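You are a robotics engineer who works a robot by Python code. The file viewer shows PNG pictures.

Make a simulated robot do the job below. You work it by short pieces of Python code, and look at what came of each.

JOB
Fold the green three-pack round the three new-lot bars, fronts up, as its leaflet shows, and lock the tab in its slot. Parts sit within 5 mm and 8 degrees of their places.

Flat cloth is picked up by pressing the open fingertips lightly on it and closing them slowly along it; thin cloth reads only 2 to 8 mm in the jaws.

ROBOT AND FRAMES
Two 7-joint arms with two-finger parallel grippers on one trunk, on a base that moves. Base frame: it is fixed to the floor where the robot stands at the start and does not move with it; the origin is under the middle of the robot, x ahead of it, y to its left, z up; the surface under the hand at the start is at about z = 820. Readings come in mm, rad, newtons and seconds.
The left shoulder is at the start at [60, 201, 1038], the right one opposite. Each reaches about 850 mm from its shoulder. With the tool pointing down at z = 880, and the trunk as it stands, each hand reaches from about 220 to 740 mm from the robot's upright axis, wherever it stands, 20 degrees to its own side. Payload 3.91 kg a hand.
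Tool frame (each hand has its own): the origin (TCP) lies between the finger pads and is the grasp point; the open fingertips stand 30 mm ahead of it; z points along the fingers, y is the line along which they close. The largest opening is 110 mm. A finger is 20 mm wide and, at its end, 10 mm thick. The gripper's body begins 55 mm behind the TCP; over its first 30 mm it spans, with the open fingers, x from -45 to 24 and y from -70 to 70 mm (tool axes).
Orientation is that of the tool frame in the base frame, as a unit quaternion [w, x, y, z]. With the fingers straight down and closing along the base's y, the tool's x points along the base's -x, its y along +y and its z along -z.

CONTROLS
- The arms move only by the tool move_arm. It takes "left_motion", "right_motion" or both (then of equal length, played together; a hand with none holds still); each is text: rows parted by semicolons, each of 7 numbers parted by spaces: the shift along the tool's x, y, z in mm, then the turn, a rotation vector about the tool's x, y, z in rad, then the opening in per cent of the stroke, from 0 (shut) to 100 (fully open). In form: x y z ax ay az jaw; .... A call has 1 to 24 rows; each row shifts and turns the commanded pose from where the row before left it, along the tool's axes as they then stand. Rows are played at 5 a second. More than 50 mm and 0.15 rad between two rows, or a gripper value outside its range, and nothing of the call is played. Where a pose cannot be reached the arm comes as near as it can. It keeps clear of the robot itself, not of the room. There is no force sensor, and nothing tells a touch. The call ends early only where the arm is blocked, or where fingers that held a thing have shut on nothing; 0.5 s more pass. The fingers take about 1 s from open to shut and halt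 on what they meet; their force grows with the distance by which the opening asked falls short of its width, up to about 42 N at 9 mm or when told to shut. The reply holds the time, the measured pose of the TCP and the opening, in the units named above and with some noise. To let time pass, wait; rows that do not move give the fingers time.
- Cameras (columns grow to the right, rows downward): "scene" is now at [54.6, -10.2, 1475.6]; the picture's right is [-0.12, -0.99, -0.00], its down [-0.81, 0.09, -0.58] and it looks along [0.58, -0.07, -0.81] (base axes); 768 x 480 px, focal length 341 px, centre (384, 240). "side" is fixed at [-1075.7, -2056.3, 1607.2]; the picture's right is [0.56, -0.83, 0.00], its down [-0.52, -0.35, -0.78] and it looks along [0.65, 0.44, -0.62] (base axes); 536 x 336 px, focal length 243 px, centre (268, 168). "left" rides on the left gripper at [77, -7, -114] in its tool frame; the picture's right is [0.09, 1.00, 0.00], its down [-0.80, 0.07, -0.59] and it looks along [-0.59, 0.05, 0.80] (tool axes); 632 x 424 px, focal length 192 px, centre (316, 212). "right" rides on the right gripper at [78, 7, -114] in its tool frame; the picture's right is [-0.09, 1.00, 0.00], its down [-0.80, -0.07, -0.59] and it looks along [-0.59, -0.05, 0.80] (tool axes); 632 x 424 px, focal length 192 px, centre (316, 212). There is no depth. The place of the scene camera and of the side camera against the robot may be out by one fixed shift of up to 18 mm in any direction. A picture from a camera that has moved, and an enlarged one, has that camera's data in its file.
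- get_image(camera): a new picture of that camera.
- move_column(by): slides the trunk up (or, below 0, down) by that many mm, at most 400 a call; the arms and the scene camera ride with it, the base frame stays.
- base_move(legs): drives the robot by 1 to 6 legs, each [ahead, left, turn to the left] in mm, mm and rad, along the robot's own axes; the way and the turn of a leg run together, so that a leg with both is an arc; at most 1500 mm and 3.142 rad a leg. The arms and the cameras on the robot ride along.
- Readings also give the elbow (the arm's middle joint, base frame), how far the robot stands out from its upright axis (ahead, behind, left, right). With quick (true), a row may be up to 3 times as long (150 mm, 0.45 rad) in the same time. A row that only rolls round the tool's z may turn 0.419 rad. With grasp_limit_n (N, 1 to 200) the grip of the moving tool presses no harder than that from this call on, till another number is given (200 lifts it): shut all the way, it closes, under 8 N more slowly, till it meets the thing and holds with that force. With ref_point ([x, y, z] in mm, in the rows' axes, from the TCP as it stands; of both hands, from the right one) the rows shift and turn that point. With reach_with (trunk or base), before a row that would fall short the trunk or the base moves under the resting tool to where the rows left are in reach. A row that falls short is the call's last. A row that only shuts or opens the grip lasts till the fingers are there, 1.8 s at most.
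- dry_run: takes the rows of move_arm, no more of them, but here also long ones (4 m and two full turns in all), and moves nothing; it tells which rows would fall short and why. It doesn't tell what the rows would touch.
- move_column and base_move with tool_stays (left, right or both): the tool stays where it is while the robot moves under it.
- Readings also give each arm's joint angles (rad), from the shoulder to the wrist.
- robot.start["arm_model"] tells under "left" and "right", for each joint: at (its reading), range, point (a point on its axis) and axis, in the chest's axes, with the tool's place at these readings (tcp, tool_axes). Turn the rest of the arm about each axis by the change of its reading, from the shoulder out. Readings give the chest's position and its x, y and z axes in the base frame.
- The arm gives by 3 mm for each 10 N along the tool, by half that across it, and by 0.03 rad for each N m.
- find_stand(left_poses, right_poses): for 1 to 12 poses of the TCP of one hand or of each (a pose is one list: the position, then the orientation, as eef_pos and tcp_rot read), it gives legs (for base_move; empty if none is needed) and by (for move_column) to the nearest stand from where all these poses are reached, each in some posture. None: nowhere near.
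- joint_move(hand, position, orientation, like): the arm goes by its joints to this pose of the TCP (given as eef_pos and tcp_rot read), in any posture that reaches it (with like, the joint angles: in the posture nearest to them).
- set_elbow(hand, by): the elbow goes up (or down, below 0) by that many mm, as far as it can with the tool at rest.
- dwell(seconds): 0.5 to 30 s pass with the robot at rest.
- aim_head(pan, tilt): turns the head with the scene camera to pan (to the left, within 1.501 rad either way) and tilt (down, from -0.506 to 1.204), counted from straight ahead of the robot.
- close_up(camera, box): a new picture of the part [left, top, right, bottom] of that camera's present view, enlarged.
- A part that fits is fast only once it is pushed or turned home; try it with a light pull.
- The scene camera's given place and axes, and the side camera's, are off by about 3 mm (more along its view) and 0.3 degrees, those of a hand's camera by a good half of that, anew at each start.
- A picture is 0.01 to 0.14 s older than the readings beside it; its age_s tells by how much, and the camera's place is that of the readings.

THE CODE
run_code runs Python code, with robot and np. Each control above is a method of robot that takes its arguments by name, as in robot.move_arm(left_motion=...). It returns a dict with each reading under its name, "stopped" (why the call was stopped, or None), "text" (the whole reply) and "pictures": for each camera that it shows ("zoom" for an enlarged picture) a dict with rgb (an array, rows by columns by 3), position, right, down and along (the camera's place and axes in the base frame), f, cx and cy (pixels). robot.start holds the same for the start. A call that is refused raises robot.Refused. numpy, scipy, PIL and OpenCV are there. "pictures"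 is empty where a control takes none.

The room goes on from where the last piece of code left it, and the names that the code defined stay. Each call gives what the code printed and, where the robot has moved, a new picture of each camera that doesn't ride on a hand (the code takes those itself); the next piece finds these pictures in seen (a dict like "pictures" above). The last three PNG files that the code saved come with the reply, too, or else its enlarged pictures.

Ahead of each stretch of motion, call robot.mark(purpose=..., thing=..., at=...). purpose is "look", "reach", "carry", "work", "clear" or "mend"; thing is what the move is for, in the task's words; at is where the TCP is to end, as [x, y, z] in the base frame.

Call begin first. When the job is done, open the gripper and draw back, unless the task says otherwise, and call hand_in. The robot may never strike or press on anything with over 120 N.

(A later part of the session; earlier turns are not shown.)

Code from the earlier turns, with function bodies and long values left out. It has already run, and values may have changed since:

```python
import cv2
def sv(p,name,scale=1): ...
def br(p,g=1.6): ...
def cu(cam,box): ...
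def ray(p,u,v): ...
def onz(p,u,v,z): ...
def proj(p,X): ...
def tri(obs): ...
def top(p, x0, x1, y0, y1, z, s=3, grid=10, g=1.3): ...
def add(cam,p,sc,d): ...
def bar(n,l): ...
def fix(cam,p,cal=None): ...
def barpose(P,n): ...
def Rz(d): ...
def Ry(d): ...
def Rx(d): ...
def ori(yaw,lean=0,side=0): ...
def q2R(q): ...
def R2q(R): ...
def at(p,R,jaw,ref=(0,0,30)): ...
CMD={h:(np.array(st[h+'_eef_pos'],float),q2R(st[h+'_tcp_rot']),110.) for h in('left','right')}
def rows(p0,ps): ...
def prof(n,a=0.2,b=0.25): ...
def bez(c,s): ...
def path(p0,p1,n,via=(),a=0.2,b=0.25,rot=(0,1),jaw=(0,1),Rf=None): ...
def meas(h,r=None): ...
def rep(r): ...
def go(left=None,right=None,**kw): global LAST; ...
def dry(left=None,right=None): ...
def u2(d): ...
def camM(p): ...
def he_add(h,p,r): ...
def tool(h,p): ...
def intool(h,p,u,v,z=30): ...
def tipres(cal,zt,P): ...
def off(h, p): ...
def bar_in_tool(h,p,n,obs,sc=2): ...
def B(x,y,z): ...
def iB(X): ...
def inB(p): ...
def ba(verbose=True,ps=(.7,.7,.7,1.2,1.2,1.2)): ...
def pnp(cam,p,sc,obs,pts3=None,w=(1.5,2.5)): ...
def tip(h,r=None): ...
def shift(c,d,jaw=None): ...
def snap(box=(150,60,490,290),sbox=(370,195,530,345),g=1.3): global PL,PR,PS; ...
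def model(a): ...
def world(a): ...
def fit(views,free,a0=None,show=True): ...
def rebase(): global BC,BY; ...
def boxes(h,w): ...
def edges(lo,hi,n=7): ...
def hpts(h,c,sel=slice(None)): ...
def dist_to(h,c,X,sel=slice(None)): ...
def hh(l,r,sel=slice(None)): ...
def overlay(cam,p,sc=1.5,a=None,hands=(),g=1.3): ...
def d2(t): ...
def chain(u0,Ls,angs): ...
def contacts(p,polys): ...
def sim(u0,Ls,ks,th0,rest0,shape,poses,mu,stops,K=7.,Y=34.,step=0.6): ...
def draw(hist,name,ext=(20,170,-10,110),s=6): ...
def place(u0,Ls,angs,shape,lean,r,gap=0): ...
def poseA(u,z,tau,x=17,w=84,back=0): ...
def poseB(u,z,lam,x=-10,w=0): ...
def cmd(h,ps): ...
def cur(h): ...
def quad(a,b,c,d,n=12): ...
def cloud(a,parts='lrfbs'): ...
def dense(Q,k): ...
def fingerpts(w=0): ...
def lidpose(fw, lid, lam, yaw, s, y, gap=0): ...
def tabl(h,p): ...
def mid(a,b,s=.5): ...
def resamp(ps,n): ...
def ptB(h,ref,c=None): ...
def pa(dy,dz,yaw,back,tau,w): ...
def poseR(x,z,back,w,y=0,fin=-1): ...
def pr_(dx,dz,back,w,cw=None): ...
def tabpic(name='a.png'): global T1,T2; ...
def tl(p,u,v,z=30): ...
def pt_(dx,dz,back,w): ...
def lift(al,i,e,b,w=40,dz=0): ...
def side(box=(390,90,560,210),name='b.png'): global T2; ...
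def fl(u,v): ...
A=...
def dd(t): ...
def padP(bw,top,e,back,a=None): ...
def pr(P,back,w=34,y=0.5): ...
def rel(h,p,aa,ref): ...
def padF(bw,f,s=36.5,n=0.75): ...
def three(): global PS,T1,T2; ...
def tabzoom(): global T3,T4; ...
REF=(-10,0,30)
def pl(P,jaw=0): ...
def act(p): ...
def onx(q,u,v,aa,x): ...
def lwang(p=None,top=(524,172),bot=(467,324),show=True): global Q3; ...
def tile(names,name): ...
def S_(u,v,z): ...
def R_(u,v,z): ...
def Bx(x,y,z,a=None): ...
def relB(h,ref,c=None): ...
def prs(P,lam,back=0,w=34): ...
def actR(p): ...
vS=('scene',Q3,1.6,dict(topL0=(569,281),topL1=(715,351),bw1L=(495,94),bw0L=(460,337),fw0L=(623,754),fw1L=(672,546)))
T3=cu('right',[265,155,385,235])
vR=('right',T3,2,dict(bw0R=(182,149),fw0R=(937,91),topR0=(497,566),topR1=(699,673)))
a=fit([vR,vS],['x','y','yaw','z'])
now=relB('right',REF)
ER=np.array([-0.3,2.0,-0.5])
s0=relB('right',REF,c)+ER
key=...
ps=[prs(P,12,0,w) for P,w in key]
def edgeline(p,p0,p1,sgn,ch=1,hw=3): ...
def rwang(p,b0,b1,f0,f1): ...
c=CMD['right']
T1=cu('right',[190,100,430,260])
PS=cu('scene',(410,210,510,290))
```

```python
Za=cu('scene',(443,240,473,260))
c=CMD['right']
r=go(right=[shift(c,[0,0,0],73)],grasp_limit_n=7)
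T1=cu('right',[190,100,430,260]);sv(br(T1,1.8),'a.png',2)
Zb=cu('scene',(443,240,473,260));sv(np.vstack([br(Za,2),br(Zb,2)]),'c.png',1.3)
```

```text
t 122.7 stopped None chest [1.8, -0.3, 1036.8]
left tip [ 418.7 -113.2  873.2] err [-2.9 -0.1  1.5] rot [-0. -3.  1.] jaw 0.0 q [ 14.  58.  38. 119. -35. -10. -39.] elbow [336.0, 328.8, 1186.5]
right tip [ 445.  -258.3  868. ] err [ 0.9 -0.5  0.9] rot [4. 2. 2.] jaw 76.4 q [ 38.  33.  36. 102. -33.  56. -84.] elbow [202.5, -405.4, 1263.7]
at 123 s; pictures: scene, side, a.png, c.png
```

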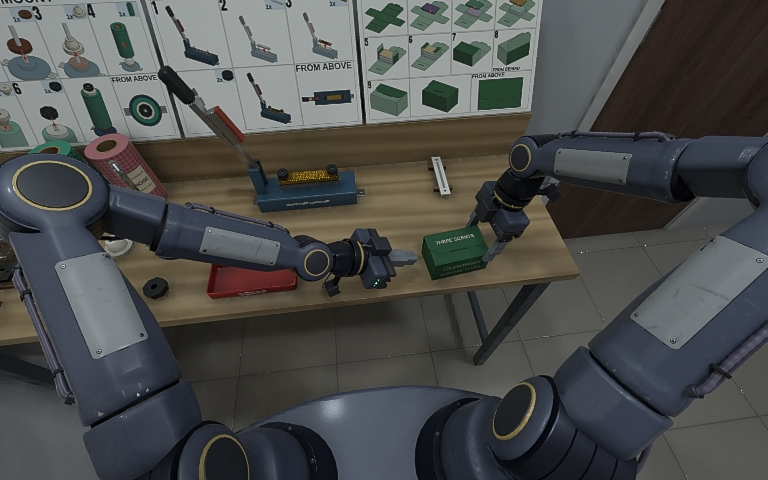

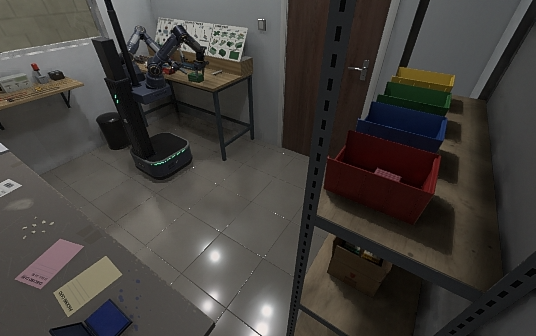

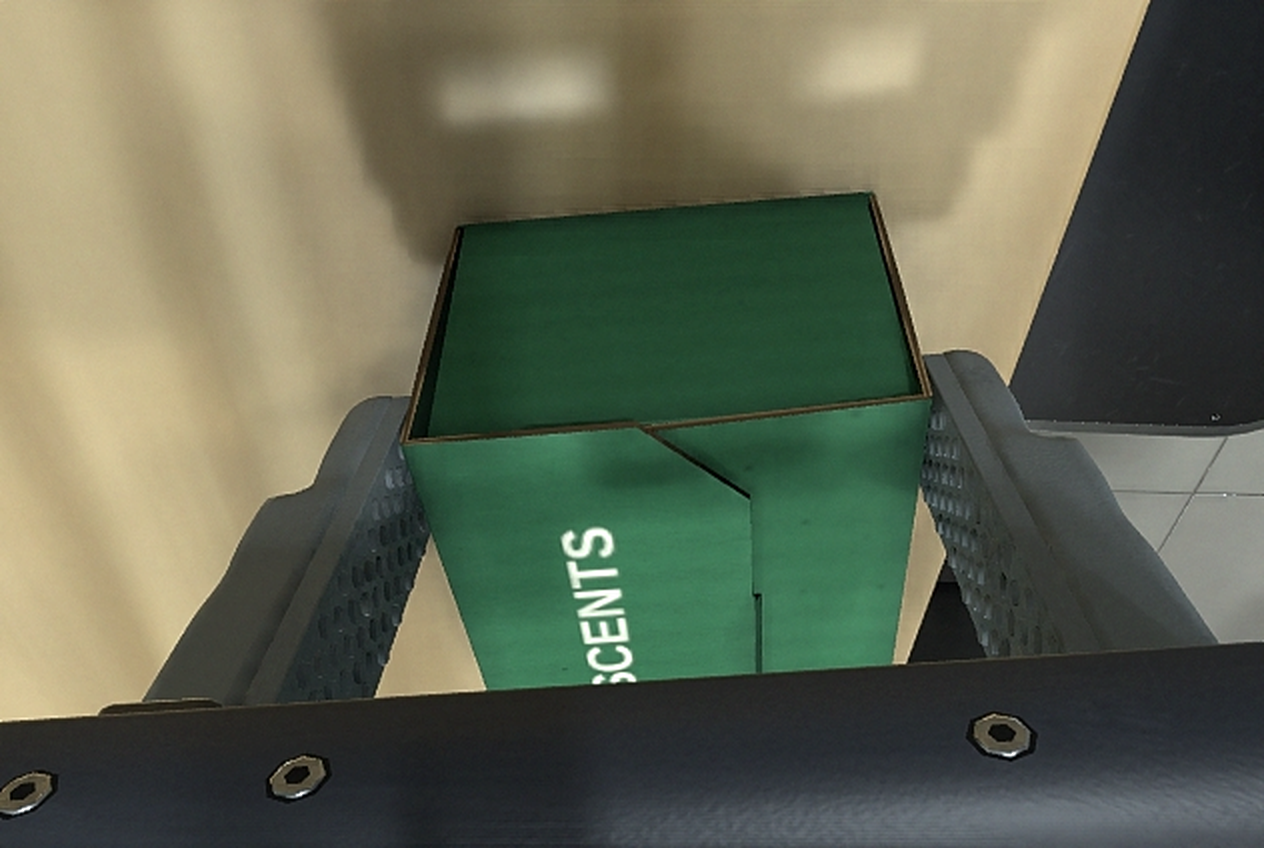

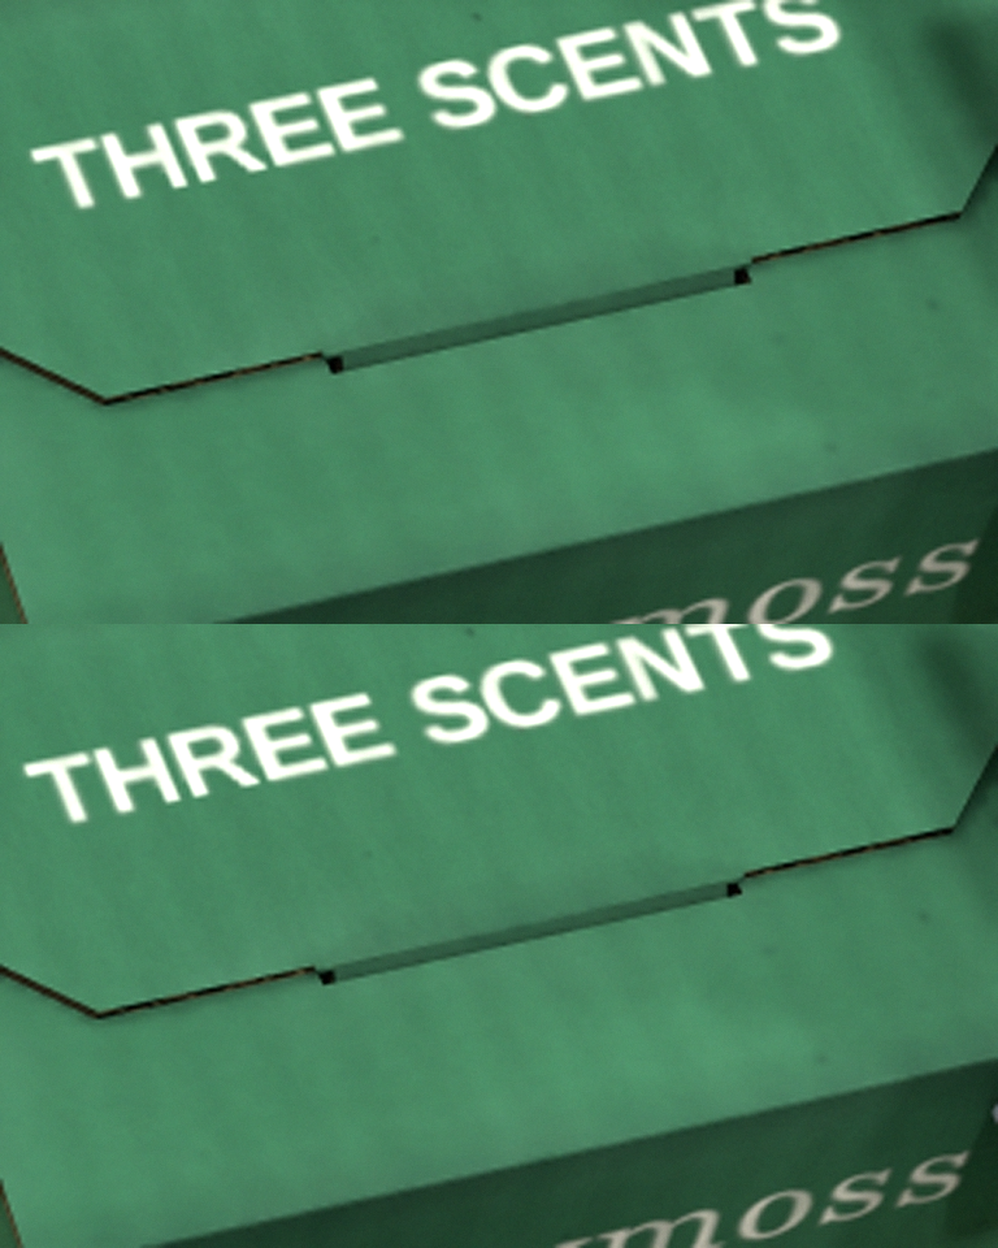

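```python
c=CMD['right'];cl=CMD['left']
r0=shift(c,[0,0,0],92)
r1=shift(c,[-25,-75,115],110)
psr=[r0]+path(r0,r1,7,via=[shift(c,[0,-22,60])[0]],a=0.35,b=0.35,jaw=(0,0.3))
l1=(shift(cl,[-15,95,95])[0],cl[1]@Ry(15),110.)
psl=[cl]+path(cl,l1,7,a=0.35,b=0.35,jaw=(0,0.7))
print(l1[1][:,2])
txt=robot.dry_run(right_motion=rows(c,psr)[0],left_motion=rows(cl,psl)[0])['text'];print(txt)
assert 'short' not in txt
robot.mark(purpose='clear',thing="green three-pack",at=[float(v) for v in r1[0]])
r=go(left=psl,right=psr)
PS=cu('scene',(410,210,510,290));sv(br(PS,1.5),'c.png',1.5)
SD=cu('side',[194,70,206,80]);sv(br(SD,2.0),'b.png',2.3)
im=robot.get_image(camera='right')['pictures']['right'];uv=proj(im,np.array([Bx(0,0,30)]))[0];print(uv)
T1=cu('right',[int(uv[0]-60),int(uv[1]-45),int(uv[0]+60),int(uv[1]+45)]);sv(br(T1,1.8),'a.png',2)
```

```text
[ 0.17810931 -0.68430773 -0.70710678]
every row is in reach
t 125.2 stopped None chest [1.4, -0.2, 1036.8]
left tip [389.  -16.4 960.8] err [-2.4  0.4  0.3] rot [ 1. -0.  3.] jaw 109.9 q [ 32.  32.  59. 124. -26.  20. -36.] elbow [215.0, 388.5, 1272.0]
right tip [ 430.8 -335.3  984.6] err [0.1 0.4 2.5] rot [5. 1. 4.] jaw 109.4 q [  48.   20.   41.   92.  -22.   75. -100.] elbow [139.4, -389.9, 1306.1]
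[306.96118529 189.58291076]
at 125 s; pictures: scene, side, c.png, b.png, a.png
```

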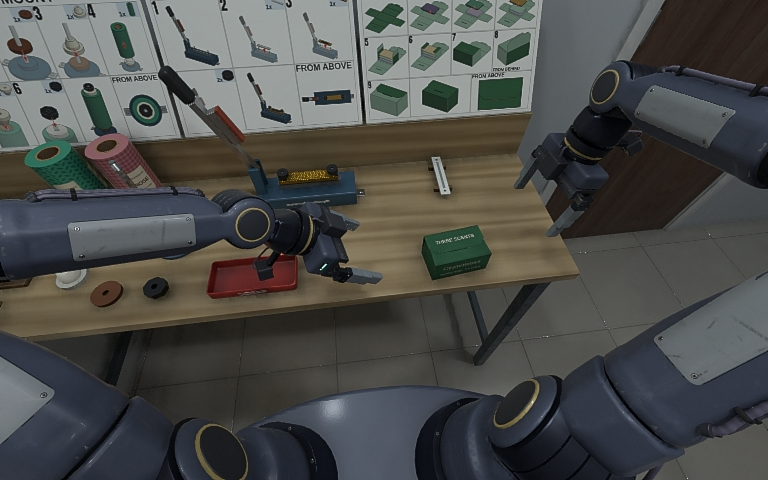

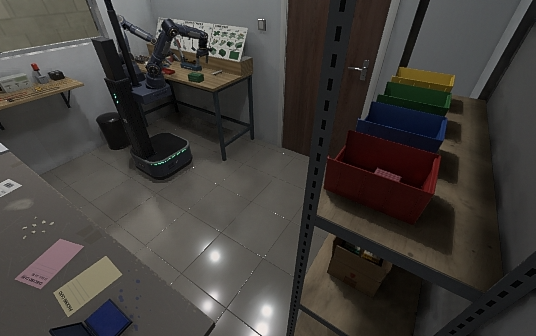

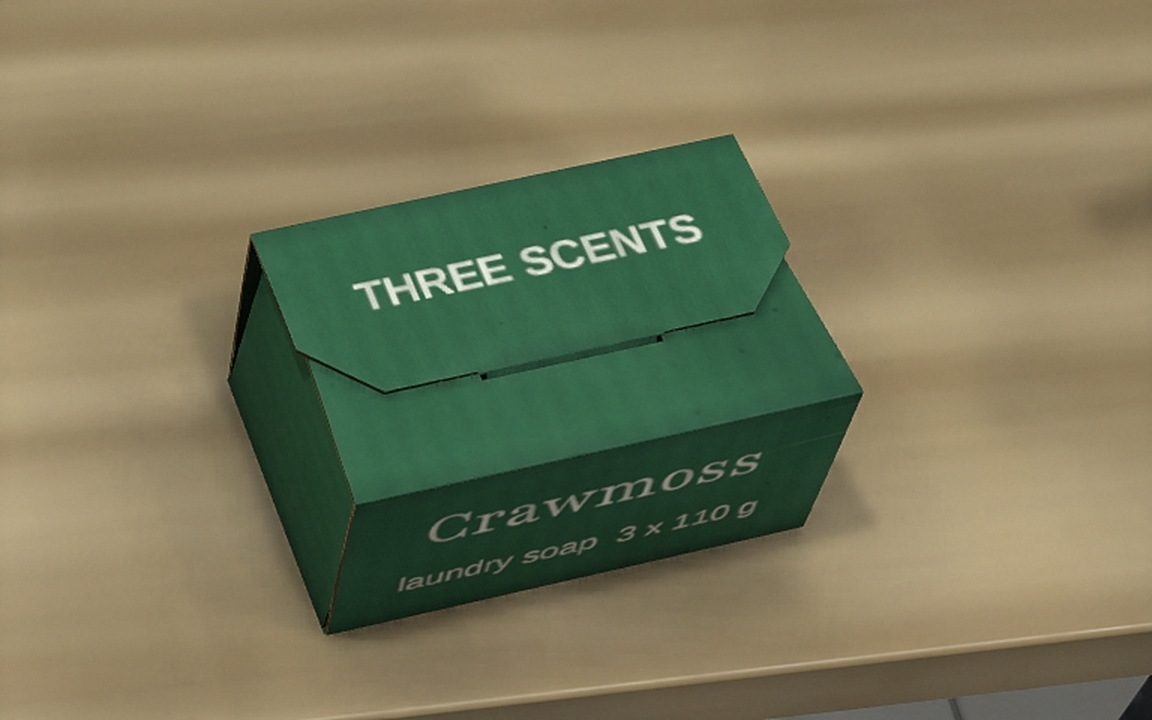

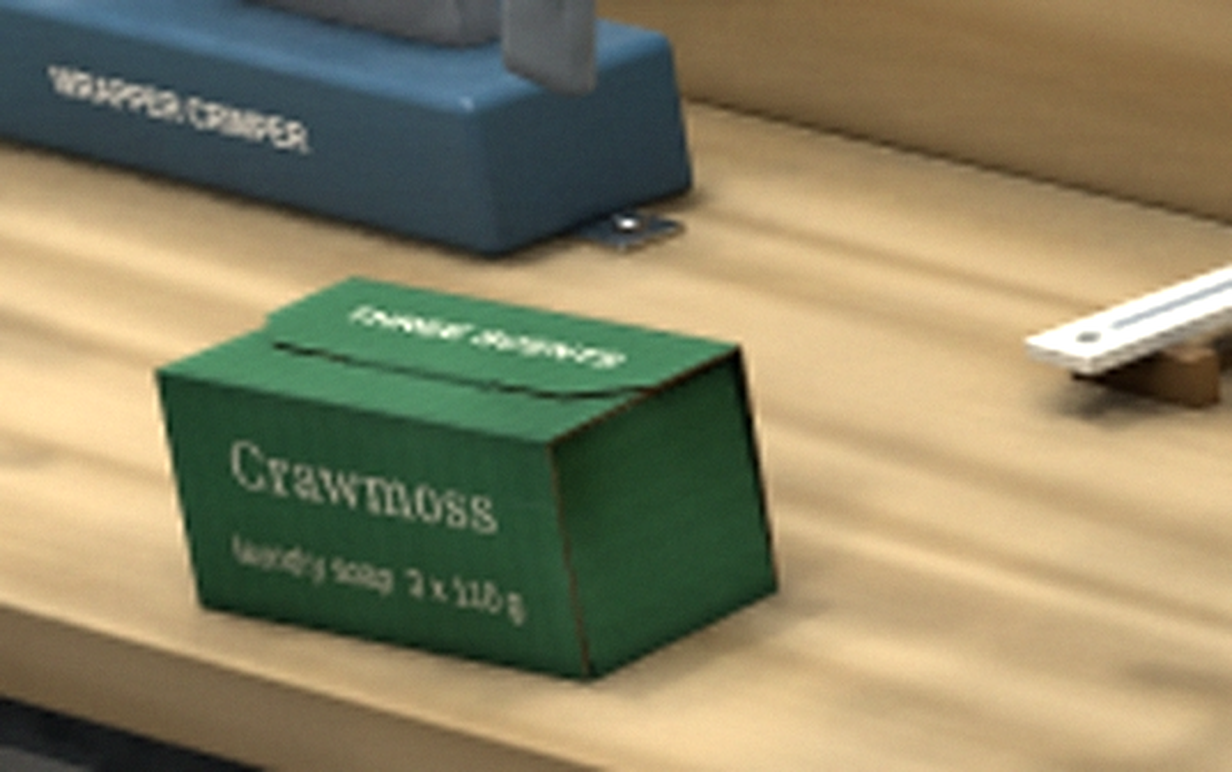

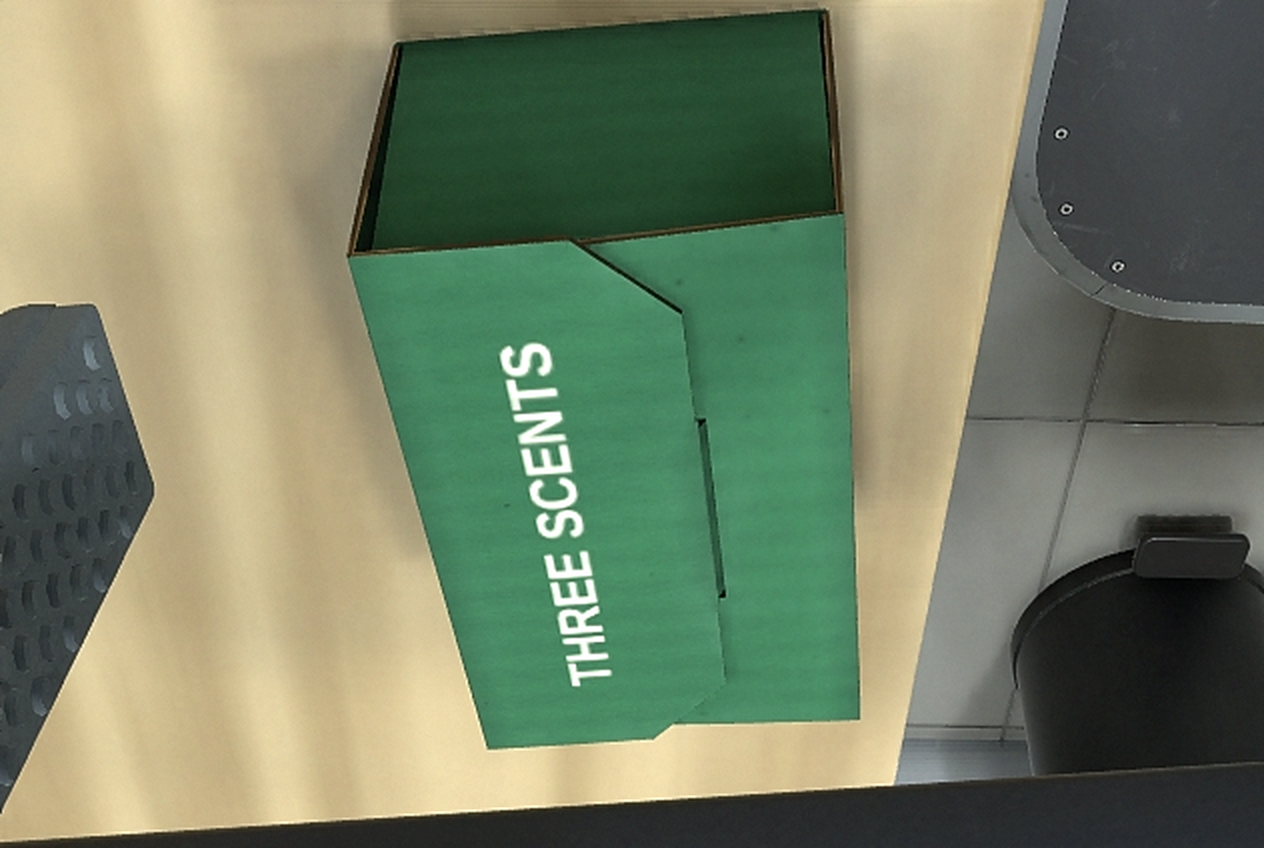

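```python
vR=('right',T1,2,dict(bw0R=(396,46),fw0R=(826,13),bw1R=(351,256),fw1R=(842,213),topR0=(571,240),topR1=(683,312),bw1L=(488,746),fw1L=(857,717)))
vS=('scene',PS,1.5,dict(topL0=(297,350),topL1=(384,392),topR1=(754,312),bw1L=(251,237),bw0L=(229,381),fw0L=(326,632),fw1L=(355,504),fw1R=(862,393),fw0R=(804,525)))
a=fit([vR,vS],['bw','top','x','y','yaw','z','fw']);A.update(a)
aS=fit([vS],['x','y','yaw'],show=False)
rwang(T1,(403,50),(374,244),(820,18),(832,206))
P0=PS;r=robot.dwell(seconds=2)
PS=cu('scene',(410,210,510,290));print('diff',np.abs(cv2.GaussianBlur(PS['rgb'].astype(float)-P0['rgb'],(0,0),1.5)).max())
lwang(None,(516,165),(463,325),show=False)
s0=robot.start['pictures']['scene']['rgb'];s1=robot.get_image(camera='scene')['pictures']['scene']['rgb']
sv(np.vstack([s0[60:360],s1[60:360]]),'a.png',1.6)
im=robot.get_image(camera='left')['pictures']['left'];uv=proj(im,np.array([Bx(0,0,30)]))[0]
T2=cu('left',[int(uv[0]-50),int(uv[1]-38),int(uv[0]+50),int(uv[1]+30)]);sv(br(T2,1.8)[::-1,::-1].copy(),'b.png',2)
```

```text
rms 0.73 bw=88.7(0.3) top=90.8(0.7) x=-3.5(0.9) y=1.2(0.8) yaw=-0.9(0.1) z=-0.9(1.0) fw=91.2(0.3)
rw 94.35938539346864 [0.00935736 0.07600891 0.99706323]
diff 4.810151937102133
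lw 96.15 62.99 0.24
at 127 s; pictures: scene, side, a.png, b.png
```

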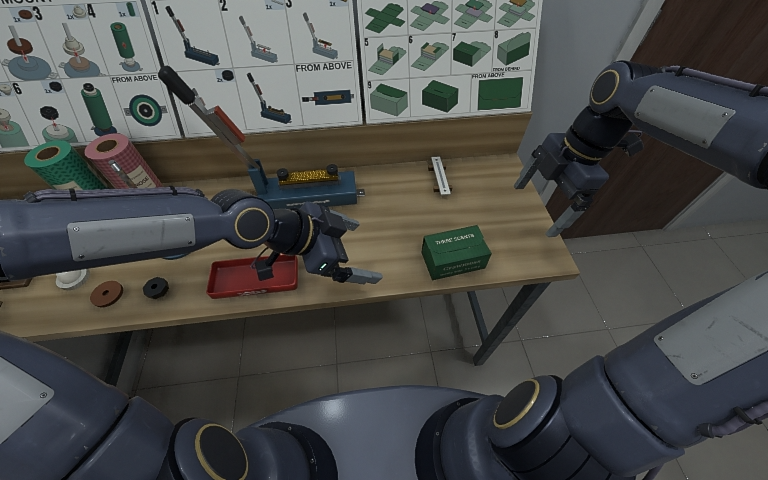

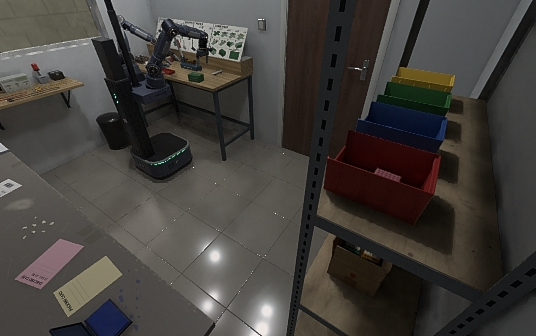

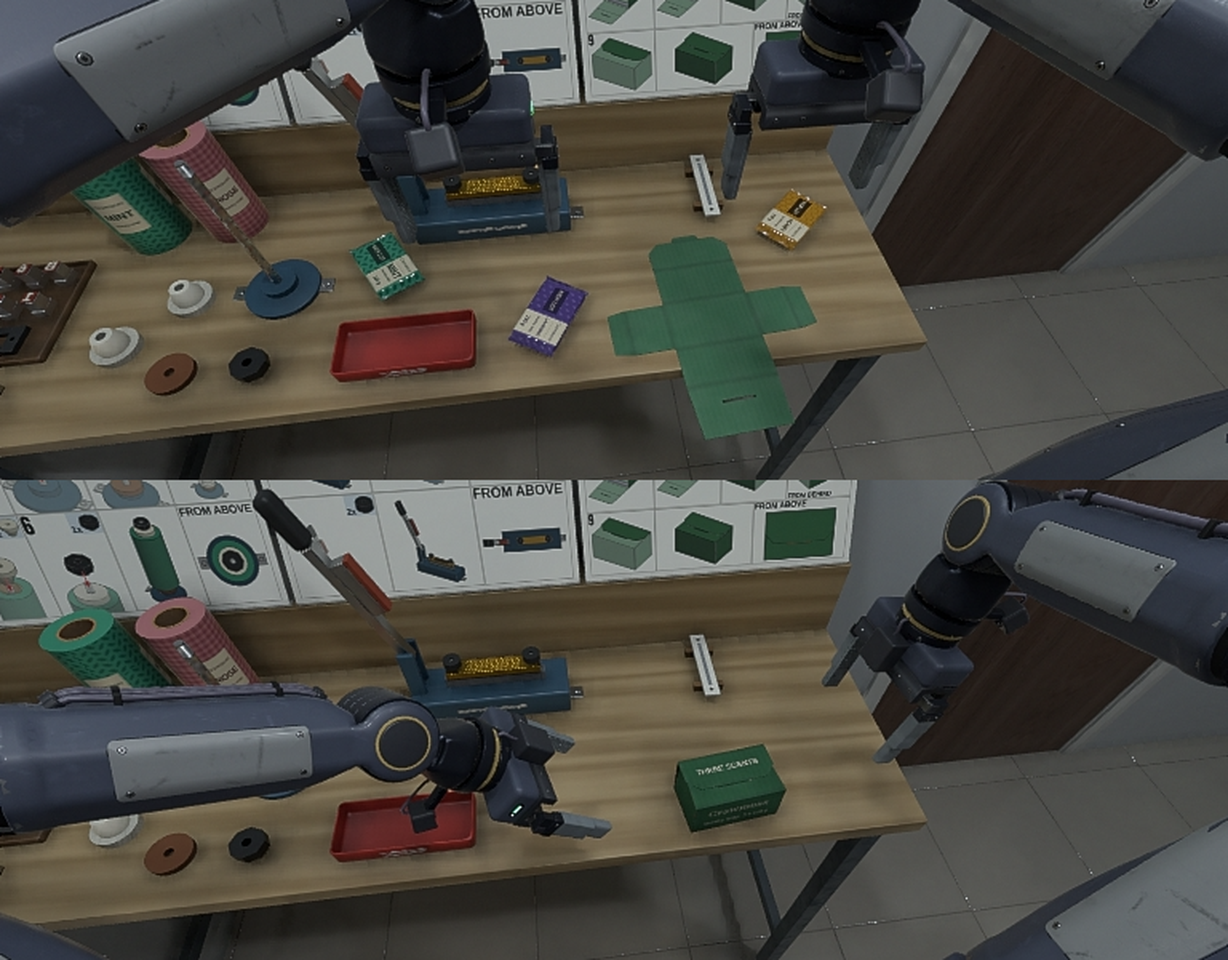

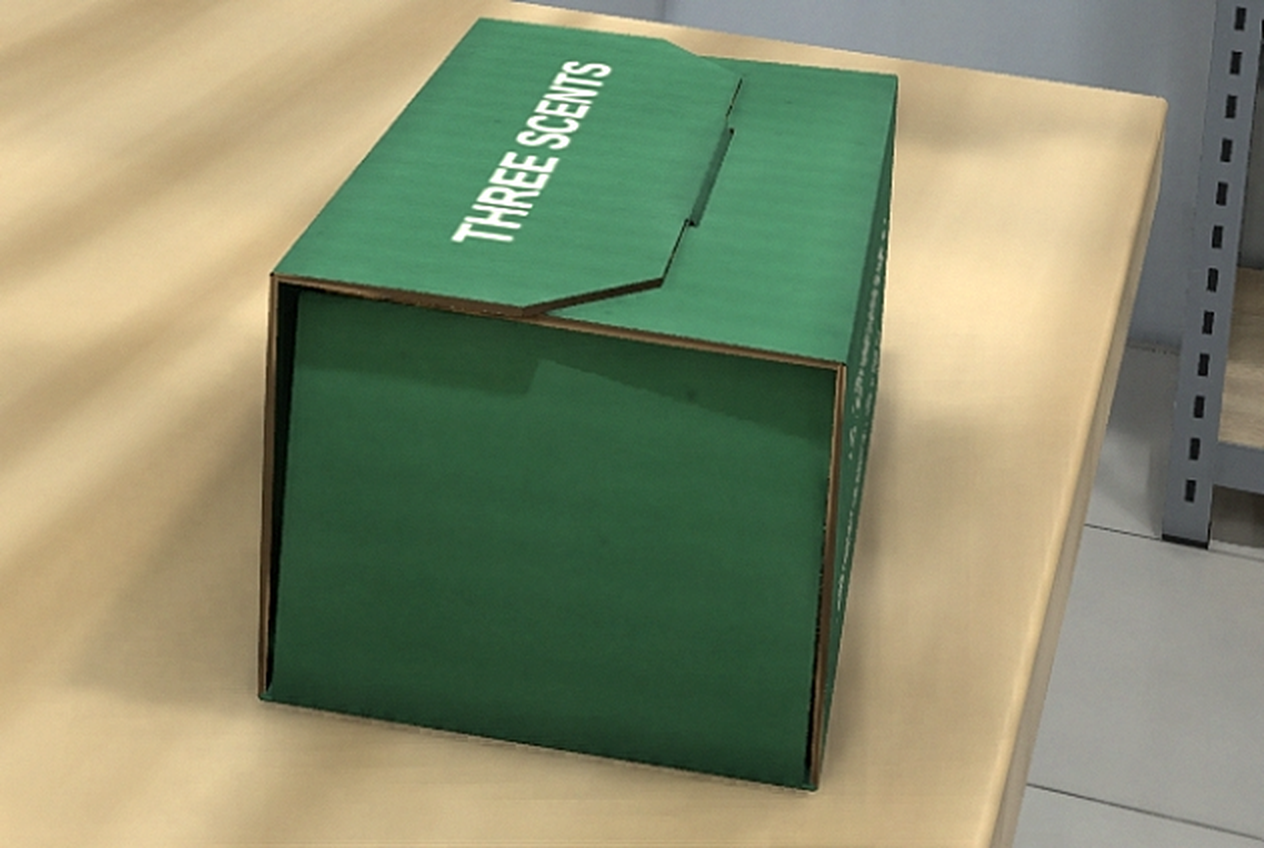

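```python
for top,bot in(((513,165),(460,325)),((511,165),(459,325)),((510,165),(457,325))): lwang(None,top,bot)
```

```text
lw 94.98 62.75 0.06
lw 94.91 62.74 0.06
lw 94.91 62.74 0.06
at 127 s; pictures: c.png
```

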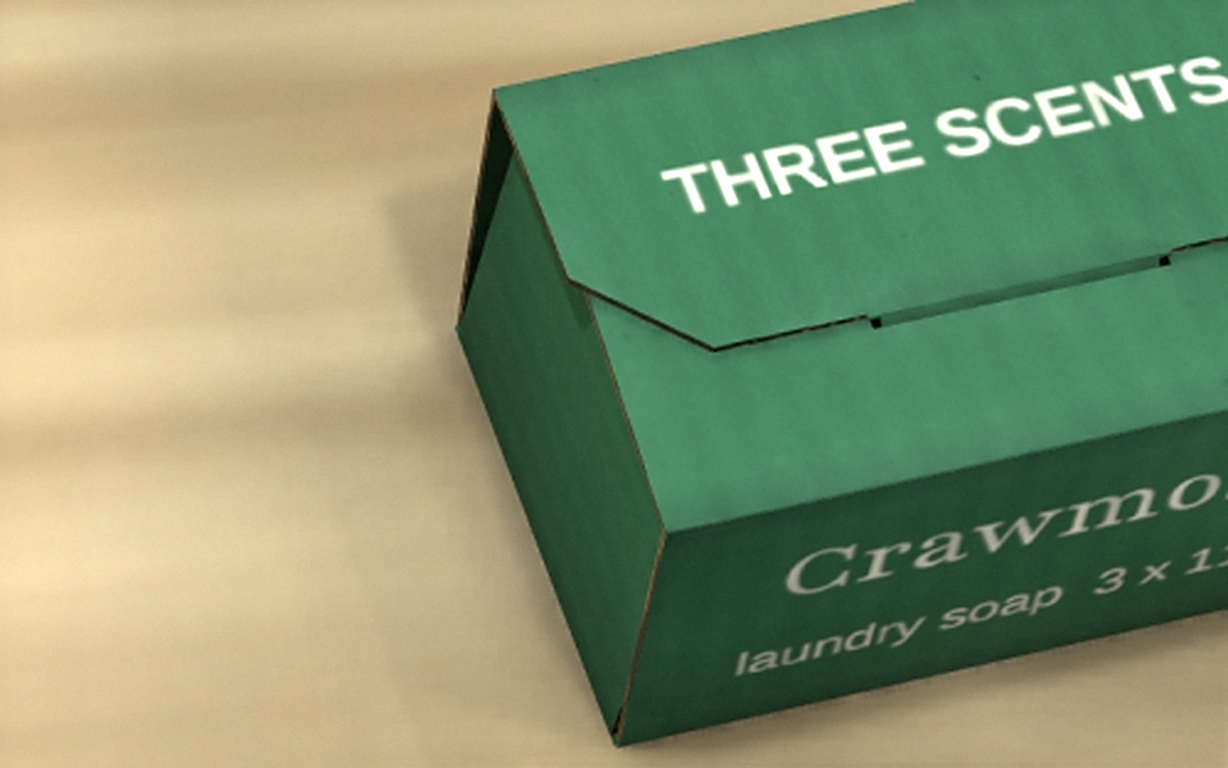

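Request:
hand_in()

```text
Handed in.
```

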